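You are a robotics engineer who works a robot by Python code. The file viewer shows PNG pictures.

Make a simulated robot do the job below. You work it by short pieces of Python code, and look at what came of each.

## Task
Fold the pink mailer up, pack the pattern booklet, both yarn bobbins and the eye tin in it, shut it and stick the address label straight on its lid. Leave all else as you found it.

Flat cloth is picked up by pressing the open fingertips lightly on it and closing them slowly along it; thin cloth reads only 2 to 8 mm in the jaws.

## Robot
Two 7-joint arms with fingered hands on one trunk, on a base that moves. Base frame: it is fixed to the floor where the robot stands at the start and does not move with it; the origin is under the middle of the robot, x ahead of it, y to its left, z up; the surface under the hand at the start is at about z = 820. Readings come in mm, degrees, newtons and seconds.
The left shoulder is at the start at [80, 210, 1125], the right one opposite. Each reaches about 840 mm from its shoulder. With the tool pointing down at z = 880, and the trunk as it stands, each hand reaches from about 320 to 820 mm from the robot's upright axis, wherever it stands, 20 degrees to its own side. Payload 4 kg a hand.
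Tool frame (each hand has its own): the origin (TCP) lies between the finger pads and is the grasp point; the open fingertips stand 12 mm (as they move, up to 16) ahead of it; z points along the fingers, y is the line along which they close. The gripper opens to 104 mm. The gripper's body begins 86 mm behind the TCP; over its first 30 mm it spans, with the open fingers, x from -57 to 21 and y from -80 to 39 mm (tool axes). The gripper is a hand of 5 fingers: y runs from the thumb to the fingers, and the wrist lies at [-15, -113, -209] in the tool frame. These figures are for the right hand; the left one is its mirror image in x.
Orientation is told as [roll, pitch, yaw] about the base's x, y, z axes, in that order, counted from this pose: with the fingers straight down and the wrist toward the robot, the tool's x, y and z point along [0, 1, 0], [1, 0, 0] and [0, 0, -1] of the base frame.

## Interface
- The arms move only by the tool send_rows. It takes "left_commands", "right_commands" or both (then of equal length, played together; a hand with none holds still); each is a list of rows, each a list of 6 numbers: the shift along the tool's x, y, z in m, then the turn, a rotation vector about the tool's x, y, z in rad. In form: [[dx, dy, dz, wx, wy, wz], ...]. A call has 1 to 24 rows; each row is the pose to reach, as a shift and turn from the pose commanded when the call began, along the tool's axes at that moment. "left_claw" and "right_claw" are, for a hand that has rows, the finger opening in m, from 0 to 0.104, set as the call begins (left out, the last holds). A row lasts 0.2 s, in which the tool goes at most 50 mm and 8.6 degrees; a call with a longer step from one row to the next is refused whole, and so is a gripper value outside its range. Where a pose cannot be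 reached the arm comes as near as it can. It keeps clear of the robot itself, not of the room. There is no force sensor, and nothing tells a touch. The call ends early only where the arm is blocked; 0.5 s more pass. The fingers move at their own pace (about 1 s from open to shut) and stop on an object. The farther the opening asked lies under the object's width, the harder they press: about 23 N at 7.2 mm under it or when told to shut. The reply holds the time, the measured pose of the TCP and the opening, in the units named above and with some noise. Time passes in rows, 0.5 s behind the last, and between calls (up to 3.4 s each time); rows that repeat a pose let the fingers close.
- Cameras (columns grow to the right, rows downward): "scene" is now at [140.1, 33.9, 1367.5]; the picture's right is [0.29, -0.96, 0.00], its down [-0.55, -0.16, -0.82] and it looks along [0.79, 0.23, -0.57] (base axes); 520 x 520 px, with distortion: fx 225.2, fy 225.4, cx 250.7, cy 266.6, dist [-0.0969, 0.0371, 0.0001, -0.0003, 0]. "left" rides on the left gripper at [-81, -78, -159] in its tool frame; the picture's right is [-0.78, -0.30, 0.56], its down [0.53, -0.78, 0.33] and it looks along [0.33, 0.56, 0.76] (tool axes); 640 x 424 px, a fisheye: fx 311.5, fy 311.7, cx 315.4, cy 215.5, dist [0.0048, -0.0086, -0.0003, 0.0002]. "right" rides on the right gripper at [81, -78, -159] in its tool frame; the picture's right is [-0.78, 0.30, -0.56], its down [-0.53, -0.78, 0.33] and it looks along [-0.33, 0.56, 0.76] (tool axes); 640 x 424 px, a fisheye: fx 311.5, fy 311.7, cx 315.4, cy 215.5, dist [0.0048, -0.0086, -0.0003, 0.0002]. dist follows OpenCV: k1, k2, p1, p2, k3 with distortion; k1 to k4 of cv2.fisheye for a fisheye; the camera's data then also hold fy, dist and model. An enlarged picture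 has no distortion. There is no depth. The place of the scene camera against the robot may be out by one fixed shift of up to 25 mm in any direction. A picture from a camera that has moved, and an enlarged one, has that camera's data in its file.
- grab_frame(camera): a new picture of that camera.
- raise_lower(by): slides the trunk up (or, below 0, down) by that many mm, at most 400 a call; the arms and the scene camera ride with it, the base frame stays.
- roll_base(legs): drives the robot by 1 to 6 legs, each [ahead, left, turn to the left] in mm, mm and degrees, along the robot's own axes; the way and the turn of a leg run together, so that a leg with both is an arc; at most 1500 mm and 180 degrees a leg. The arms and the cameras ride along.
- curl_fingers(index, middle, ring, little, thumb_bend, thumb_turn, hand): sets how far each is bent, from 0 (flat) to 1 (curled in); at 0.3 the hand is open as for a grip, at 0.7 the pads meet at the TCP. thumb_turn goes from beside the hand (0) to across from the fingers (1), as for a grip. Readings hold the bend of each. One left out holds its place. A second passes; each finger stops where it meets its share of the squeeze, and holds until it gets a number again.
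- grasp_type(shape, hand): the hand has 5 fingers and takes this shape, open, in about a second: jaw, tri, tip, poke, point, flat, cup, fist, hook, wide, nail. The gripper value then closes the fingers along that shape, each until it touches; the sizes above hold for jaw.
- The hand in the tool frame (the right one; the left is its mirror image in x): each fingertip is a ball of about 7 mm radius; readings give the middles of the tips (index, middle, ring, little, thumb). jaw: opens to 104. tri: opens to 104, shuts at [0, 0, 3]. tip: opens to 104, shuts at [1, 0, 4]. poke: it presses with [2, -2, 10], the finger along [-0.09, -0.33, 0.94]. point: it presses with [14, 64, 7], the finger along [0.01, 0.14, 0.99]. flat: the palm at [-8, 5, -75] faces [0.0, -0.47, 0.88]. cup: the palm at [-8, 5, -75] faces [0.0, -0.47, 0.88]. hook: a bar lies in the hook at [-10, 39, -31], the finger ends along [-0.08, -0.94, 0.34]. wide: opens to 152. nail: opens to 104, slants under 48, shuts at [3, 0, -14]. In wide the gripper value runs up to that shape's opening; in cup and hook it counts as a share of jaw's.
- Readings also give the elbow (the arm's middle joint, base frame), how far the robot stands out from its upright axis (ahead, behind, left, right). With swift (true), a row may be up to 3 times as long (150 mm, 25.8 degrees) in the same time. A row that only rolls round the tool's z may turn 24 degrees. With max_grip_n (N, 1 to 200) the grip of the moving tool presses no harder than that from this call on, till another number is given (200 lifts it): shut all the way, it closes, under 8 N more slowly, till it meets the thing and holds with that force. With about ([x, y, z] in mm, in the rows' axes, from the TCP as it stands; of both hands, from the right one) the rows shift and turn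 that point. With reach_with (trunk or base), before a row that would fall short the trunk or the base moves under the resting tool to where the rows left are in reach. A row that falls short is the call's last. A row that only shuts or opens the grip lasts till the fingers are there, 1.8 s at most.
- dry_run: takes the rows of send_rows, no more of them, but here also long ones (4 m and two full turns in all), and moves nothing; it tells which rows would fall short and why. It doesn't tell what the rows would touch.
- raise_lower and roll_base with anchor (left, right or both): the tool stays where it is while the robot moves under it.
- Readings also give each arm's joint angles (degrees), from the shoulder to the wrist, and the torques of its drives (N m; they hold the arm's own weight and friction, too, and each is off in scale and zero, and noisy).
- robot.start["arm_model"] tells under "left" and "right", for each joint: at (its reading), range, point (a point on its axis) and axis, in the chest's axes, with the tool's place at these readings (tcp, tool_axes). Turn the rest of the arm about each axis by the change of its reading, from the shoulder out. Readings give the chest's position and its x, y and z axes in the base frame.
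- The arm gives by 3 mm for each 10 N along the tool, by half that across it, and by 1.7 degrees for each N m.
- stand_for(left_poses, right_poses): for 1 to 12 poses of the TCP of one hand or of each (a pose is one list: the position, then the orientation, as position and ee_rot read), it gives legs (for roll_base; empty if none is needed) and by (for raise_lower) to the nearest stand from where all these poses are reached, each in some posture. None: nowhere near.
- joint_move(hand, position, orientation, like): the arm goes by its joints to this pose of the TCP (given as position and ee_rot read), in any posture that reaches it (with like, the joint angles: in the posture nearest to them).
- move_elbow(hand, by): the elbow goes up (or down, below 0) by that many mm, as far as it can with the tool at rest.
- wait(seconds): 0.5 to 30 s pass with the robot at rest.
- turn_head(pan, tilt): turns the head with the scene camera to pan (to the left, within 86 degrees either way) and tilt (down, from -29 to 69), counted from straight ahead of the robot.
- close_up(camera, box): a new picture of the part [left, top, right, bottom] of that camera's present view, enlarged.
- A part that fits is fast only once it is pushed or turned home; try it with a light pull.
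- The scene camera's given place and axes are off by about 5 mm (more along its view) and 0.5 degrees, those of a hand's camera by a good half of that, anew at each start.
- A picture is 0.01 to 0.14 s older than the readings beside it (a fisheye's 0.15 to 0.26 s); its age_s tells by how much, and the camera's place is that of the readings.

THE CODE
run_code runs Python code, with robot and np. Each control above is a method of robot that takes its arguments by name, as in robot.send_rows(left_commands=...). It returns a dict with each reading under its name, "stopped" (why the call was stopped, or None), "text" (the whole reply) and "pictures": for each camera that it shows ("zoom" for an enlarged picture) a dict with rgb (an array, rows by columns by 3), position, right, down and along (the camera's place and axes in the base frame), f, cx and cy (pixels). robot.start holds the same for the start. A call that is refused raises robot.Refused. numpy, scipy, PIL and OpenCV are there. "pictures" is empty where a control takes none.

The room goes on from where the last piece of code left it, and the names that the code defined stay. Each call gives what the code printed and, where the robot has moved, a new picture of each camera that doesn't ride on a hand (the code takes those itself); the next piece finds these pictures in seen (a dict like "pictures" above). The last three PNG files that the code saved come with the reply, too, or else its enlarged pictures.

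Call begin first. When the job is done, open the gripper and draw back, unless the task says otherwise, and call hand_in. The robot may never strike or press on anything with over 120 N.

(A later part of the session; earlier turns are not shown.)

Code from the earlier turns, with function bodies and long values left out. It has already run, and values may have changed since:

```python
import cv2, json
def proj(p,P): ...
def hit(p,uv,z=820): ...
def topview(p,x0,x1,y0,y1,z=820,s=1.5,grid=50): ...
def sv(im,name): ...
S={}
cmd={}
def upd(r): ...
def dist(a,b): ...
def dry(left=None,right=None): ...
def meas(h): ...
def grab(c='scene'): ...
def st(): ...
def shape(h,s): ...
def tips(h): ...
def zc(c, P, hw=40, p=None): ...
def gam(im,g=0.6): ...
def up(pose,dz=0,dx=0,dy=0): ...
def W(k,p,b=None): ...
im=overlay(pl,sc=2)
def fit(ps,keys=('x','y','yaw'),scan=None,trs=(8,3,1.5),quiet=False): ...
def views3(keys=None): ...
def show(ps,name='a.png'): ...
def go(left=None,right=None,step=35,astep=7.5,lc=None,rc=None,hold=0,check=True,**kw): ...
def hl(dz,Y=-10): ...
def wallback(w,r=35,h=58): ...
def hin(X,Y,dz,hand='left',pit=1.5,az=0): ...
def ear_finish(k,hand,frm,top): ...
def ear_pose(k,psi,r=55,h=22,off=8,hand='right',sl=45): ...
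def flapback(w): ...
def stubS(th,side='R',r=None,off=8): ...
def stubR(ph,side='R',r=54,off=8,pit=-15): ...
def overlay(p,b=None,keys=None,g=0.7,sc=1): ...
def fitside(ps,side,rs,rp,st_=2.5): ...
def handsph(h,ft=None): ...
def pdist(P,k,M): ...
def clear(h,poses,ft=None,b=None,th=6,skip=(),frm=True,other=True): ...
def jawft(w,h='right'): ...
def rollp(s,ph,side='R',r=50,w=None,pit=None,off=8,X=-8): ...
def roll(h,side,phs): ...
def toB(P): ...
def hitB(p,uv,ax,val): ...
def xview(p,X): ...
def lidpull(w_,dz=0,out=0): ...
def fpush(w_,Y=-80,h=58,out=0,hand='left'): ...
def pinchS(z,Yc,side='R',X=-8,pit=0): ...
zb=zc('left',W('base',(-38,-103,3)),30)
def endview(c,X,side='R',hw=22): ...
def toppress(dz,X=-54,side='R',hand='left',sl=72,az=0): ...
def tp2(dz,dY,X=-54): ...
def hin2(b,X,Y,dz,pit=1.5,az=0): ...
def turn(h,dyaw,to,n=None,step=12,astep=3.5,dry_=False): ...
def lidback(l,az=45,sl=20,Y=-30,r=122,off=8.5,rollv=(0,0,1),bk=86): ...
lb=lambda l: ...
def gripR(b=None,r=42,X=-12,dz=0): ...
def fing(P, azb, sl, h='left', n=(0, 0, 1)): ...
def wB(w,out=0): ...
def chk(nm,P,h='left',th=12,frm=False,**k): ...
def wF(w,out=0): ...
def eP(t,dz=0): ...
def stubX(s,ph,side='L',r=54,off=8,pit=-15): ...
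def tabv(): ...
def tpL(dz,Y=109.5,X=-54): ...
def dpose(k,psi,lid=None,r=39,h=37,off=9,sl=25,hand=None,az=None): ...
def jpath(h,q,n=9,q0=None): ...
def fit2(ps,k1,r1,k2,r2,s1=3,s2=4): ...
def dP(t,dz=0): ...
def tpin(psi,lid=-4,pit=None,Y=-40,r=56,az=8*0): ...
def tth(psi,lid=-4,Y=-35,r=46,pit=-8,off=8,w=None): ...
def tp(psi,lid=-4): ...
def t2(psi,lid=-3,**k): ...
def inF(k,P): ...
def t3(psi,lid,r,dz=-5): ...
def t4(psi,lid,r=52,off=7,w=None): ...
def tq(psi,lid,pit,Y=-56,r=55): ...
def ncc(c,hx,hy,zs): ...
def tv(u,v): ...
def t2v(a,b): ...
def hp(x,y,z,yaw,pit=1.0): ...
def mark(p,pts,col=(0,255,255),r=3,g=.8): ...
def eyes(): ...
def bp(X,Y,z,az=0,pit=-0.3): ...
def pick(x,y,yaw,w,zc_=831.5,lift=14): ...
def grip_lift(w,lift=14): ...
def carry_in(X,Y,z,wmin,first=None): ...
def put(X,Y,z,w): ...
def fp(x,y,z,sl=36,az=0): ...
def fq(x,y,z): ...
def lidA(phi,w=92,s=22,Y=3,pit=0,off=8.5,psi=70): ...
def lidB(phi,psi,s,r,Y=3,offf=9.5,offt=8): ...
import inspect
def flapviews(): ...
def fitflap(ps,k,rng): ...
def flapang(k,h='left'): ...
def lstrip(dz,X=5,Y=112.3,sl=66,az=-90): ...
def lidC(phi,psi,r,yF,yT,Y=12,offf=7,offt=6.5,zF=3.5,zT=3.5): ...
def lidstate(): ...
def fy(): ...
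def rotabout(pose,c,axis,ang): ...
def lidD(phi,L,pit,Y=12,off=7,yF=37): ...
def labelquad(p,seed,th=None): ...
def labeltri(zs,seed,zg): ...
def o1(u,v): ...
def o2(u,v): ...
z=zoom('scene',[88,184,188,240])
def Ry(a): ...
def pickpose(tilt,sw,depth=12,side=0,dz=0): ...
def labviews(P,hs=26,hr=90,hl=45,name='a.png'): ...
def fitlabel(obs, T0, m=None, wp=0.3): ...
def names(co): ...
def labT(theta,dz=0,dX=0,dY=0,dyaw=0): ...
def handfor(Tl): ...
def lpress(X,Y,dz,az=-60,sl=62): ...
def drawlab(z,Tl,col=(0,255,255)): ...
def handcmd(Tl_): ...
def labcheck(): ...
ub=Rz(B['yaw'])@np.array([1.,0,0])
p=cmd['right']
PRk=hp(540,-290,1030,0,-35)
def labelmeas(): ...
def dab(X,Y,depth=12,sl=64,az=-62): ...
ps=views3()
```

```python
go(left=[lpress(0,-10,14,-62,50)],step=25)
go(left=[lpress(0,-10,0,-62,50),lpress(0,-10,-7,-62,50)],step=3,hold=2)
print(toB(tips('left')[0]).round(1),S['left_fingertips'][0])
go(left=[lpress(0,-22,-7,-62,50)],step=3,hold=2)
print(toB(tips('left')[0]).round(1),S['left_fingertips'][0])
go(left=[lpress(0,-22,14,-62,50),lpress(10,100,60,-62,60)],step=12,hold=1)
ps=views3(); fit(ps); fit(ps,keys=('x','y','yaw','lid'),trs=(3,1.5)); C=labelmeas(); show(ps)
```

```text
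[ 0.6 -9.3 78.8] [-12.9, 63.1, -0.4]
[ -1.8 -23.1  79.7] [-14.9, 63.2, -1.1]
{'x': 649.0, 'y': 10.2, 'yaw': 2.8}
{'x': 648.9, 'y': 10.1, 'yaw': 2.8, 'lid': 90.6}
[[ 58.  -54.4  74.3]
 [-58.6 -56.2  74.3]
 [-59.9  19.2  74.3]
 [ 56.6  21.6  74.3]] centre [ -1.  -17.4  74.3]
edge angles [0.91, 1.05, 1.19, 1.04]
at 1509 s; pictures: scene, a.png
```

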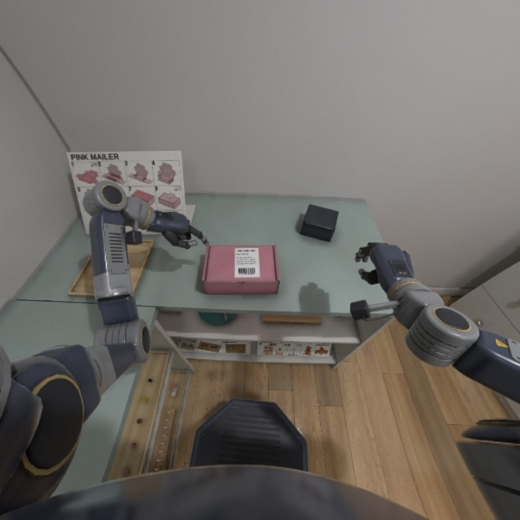

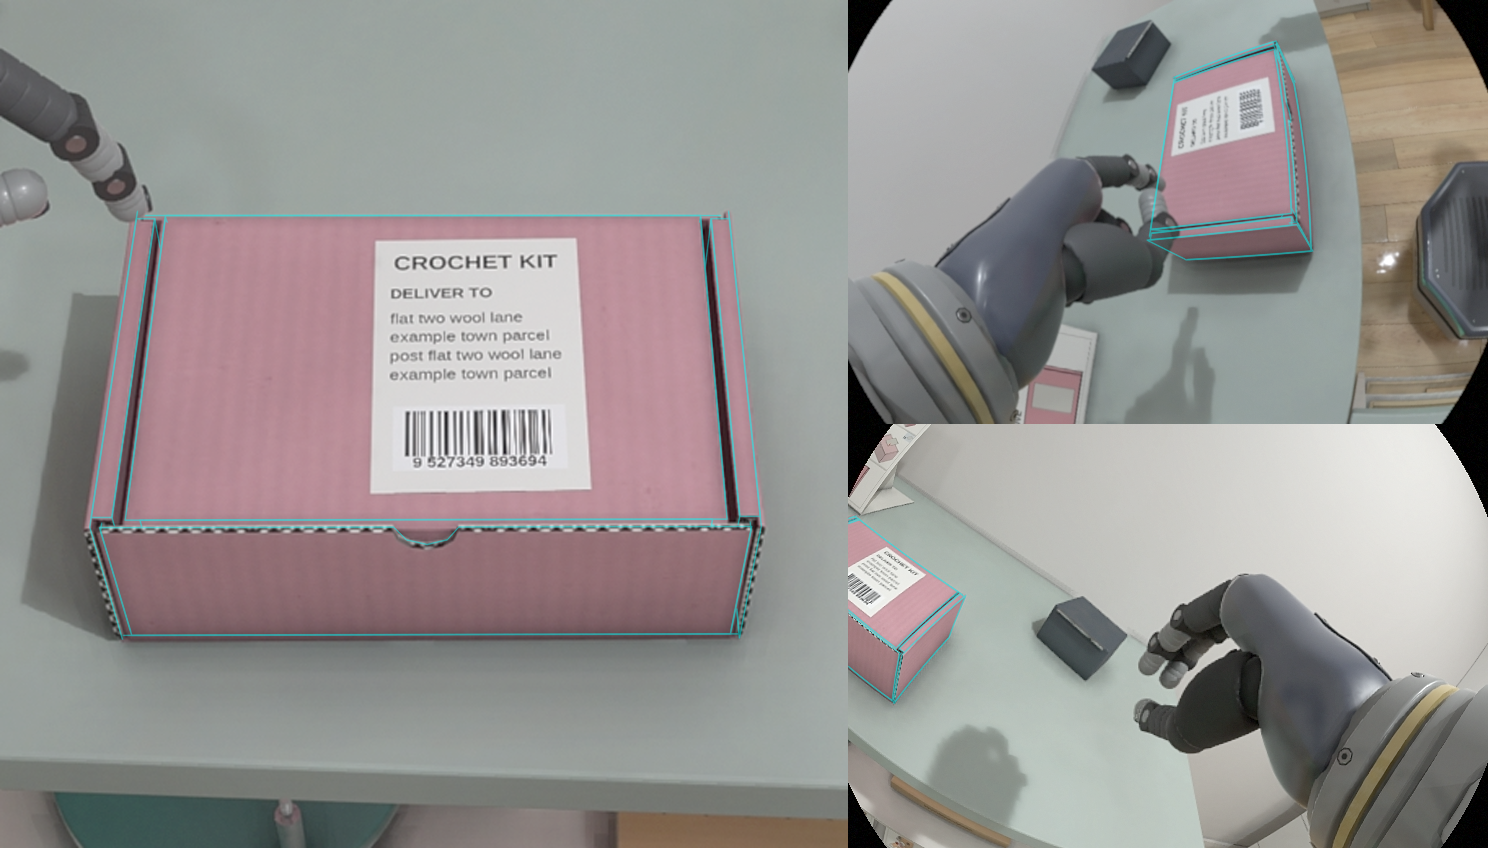

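```python
PLk=hp(470,230,1020,0,-25); PRk=hp(470,-300,1040,0,-30)
print(dry(left=[up(cmd['left'],40,dy=20),PLk],right=[cmd['right'],PRk])[:200])
go(left=[up(cmd['left'],40,dy=20),PLk],right=[cmd['right'],PRk])
shape('left','jaw'); shape('right','jaw'); go(lc=104,rc=104,hold=4,max_grip_n=200)
upd(robot.wait(seconds=10)); st()
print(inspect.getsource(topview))
p_now=grab('scene'); p_start=robot.start['pictures']['scene']
sv(np.hstack([cv2.resize(p_start['rgb'],(780,780)),cv2.resize(p_now['rgb'],(780,780))]),'b.png')
ps=views3(); fit(ps); fit(ps,keys=('x','y','yaw','lid','F','Bk'),trs=(3,1.5)); C=labelmeas()
z=zc('scene',np.array([880,-275,880.]),hw=30); im=np.ascontiguousarray(gam(z['rgb']))
for u in proj(z,np.array([[849.2,-213.1,891.6],[819.3,-307.8,892.9],[958.1,-241.9,894],[913.3,-349.2,899.1],[863.7,-209,816.4],[824.6,-320.3,817.7]])): cv2.circle(im,(int(u[0]),int(u[1])),4,(0,255,255),1)
zb=zc('scene',W('base',(0,0,50)),hw=48)
sv(np.hstack([cv2.resize(im,(780,780)),cv2.resize(zb['rgb'],(780,780))]),'a.png')
```

```text
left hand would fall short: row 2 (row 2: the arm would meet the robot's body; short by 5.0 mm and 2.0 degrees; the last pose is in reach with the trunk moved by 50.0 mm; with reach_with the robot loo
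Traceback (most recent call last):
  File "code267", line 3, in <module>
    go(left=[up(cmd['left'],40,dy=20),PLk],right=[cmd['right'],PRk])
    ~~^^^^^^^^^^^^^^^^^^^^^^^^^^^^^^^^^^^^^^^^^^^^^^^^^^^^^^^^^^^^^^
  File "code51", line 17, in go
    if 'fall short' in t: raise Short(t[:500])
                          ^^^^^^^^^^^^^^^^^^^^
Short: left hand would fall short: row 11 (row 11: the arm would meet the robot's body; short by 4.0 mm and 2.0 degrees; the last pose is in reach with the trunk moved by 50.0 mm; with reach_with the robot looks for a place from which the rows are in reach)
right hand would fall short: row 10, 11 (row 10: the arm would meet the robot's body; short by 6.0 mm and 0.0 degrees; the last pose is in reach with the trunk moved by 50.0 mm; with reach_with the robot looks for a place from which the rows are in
at 1509 s; pictures: scene
```

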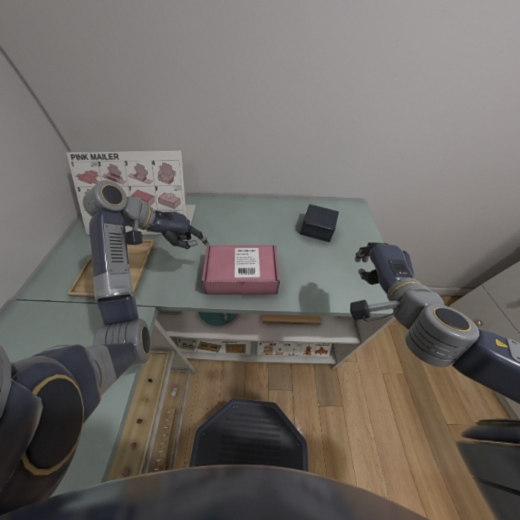

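```python
PLk=hp(540,270,1050,-10,-20)
print(dry(left=[up(cmd['left'],40,dy=20),PLk])[:100])
go(left=[up(cmd['left'],40,dy=20),PLk])
shape('left','jaw'); shape('right','jaw'); go(lc=104,rc=104,hold=4,max_grip_n=200)
upd(robot.wait(seconds=10)); st()
p_now=grab('scene'); p_start=robot.start['pictures']['scene']
sv(np.hstack([cv2.resize(p_start['rgb'],(780,780)),cv2.resize(p_now['rgb'],(780,780))]),'b.png')
ps=views3(); fit(ps); fit(ps,keys=('x','y','yaw','lid','F','Bk'),trs=(3,1.5)); C=labelmeas()
z=zc('scene',np.array([880,-275,880.]),hw=30); im=np.ascontiguousarray(gam(z['rgb']))
for u in proj(z,np.array([[849.2,-213.1,891.6],[819.3,-307.8,892.9],[958.1,-241.9,894],[913.3,-349.2,899.1],[863.7,-209,816.4],[824.6,-320.3,817.7]])): cv2.circle(im,(int(u[0]),int(u[1])),4,(0,255,255),1)
zb=zc('scene',W('base',(0,0,50)),hw=48)
sv(np.hstack([cv2.resize(im,(780,780)),cv2.resize(zb['rgb'],(780,780))]),'a.png')
```

```text
every row is in reach
left fingertips at the last pose, as now bent (base frame): [[556.0, 325.0, 10
left [ 540.6  269.5 1049.5] [  0.1 -20.1 -10.3] w 97.4 jaw err [ 0.6 -0.5 -0.5] 0.3 q [34, 20, 10, 126, 39, -101, -28] elb [263. 210. 948.]
right [ 541.8 -288.8 1029.7] [ -0.1 -34.5  -0.2] w 102.7 jaw err [ 1.8  1.2 -0.3] 0.6 q [85, 77, -117, 135, -12, -52, 87] elb [ 162. -550. 1177.]
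{'x': 648.8, 'y': 9.6, 'yaw': 3.0}
{'x': 649.2, 'y': 9.8, 'yaw': 2.8, 'lid': 91.0, 'F': 88.0, 'Bk': 91.0}
[[ 57.8 -54.1  74.3]
 [-58.9 -55.9  74.3]
 [-60.2  19.5  74.3]
 [ 56.1  21.9  74.3]] centre [ -1.3 -17.1  74.3]
edge angles [0.9, 1.05, 1.14, 1.28]
at 1531 s; pictures: scene, b.png, a.png
```

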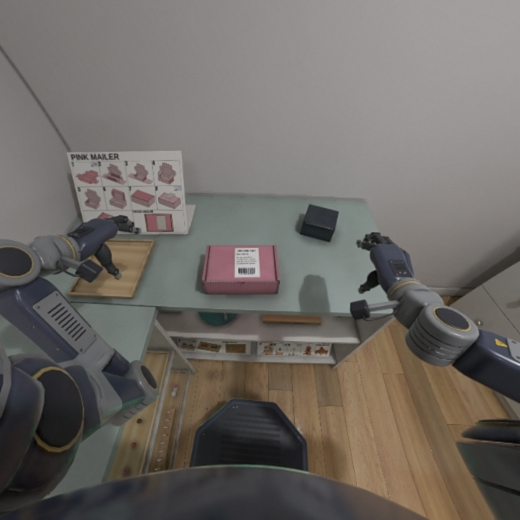

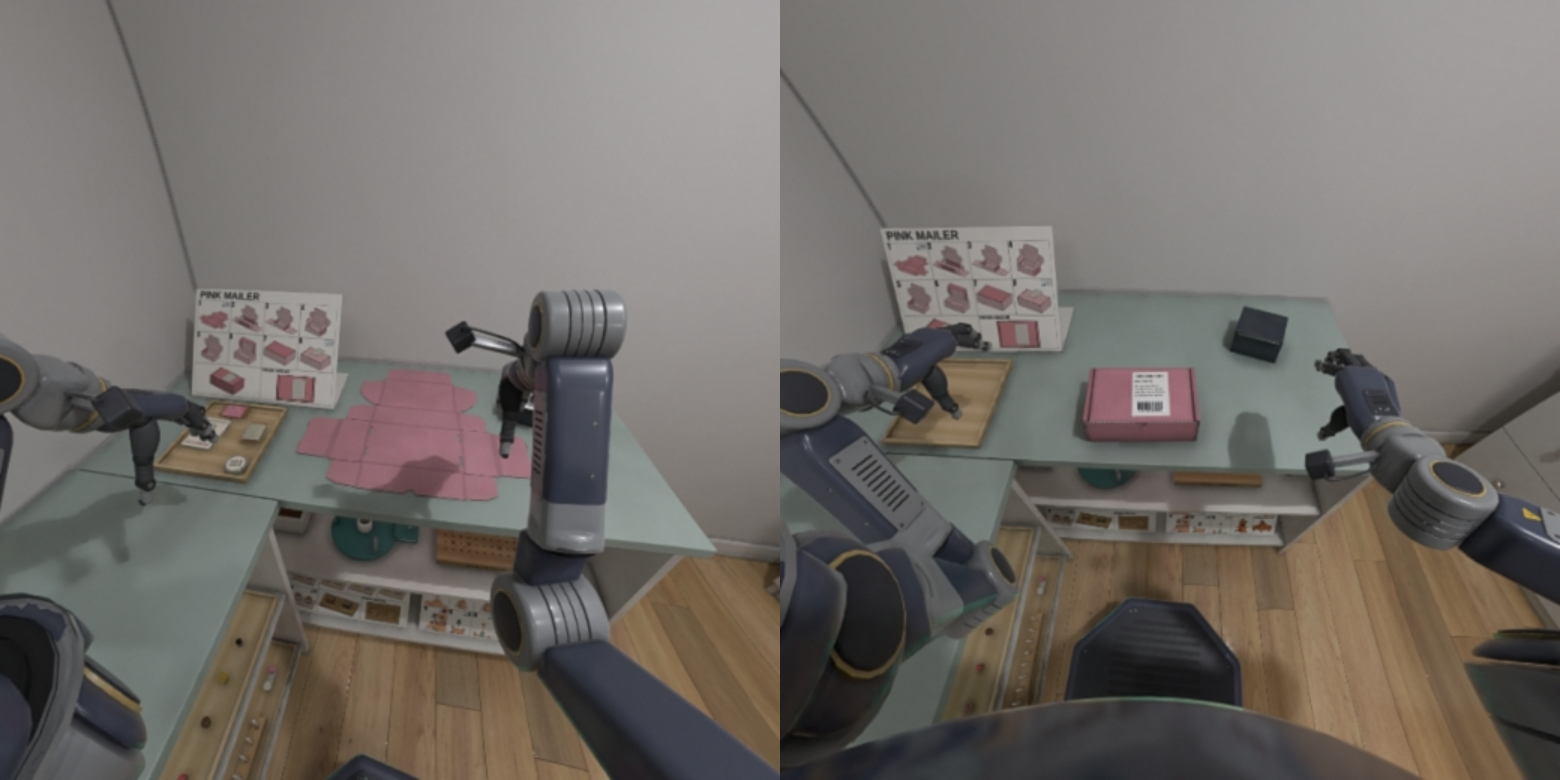

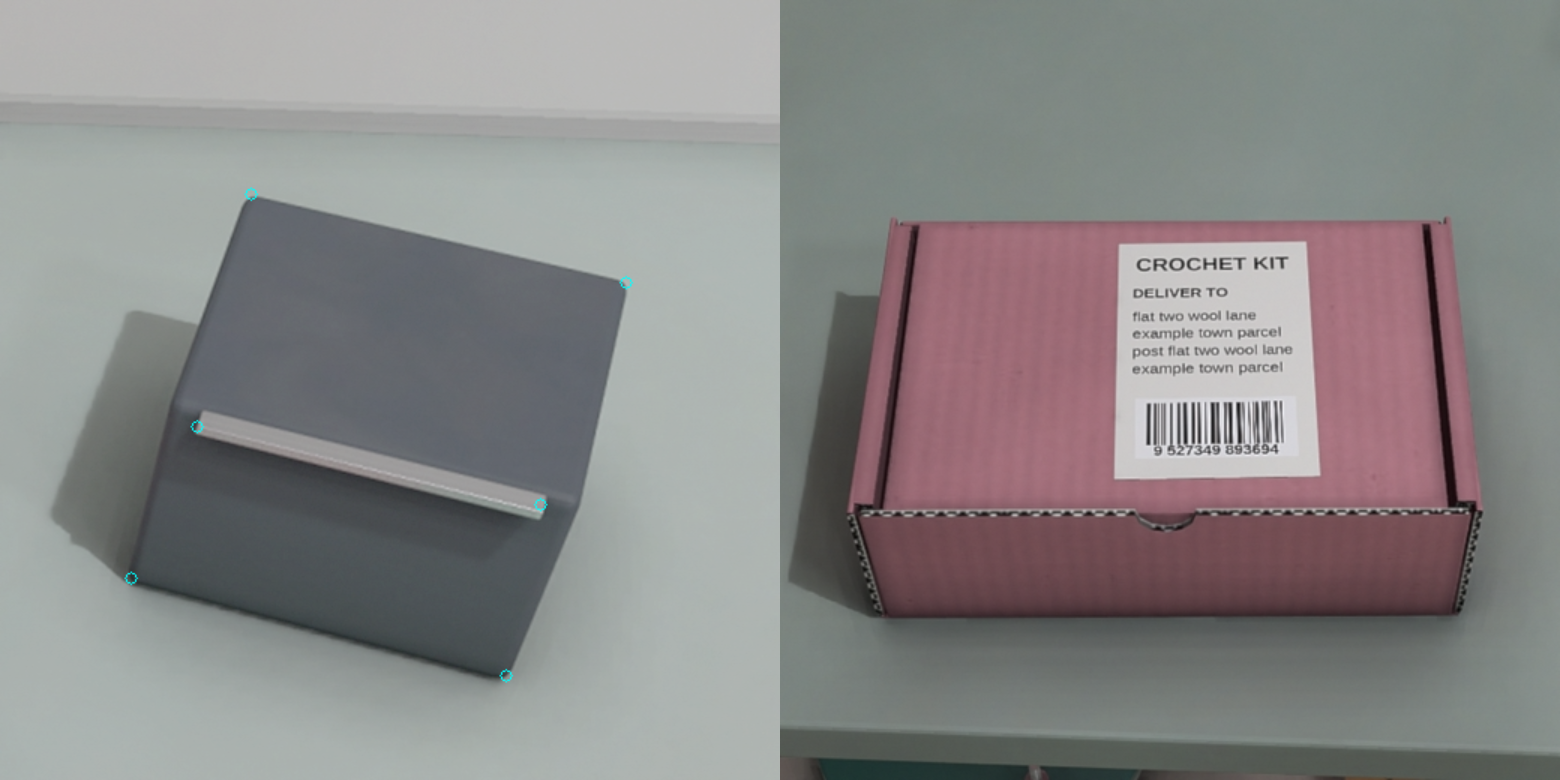

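Request:
hand_in()

```text
Handed in.
```

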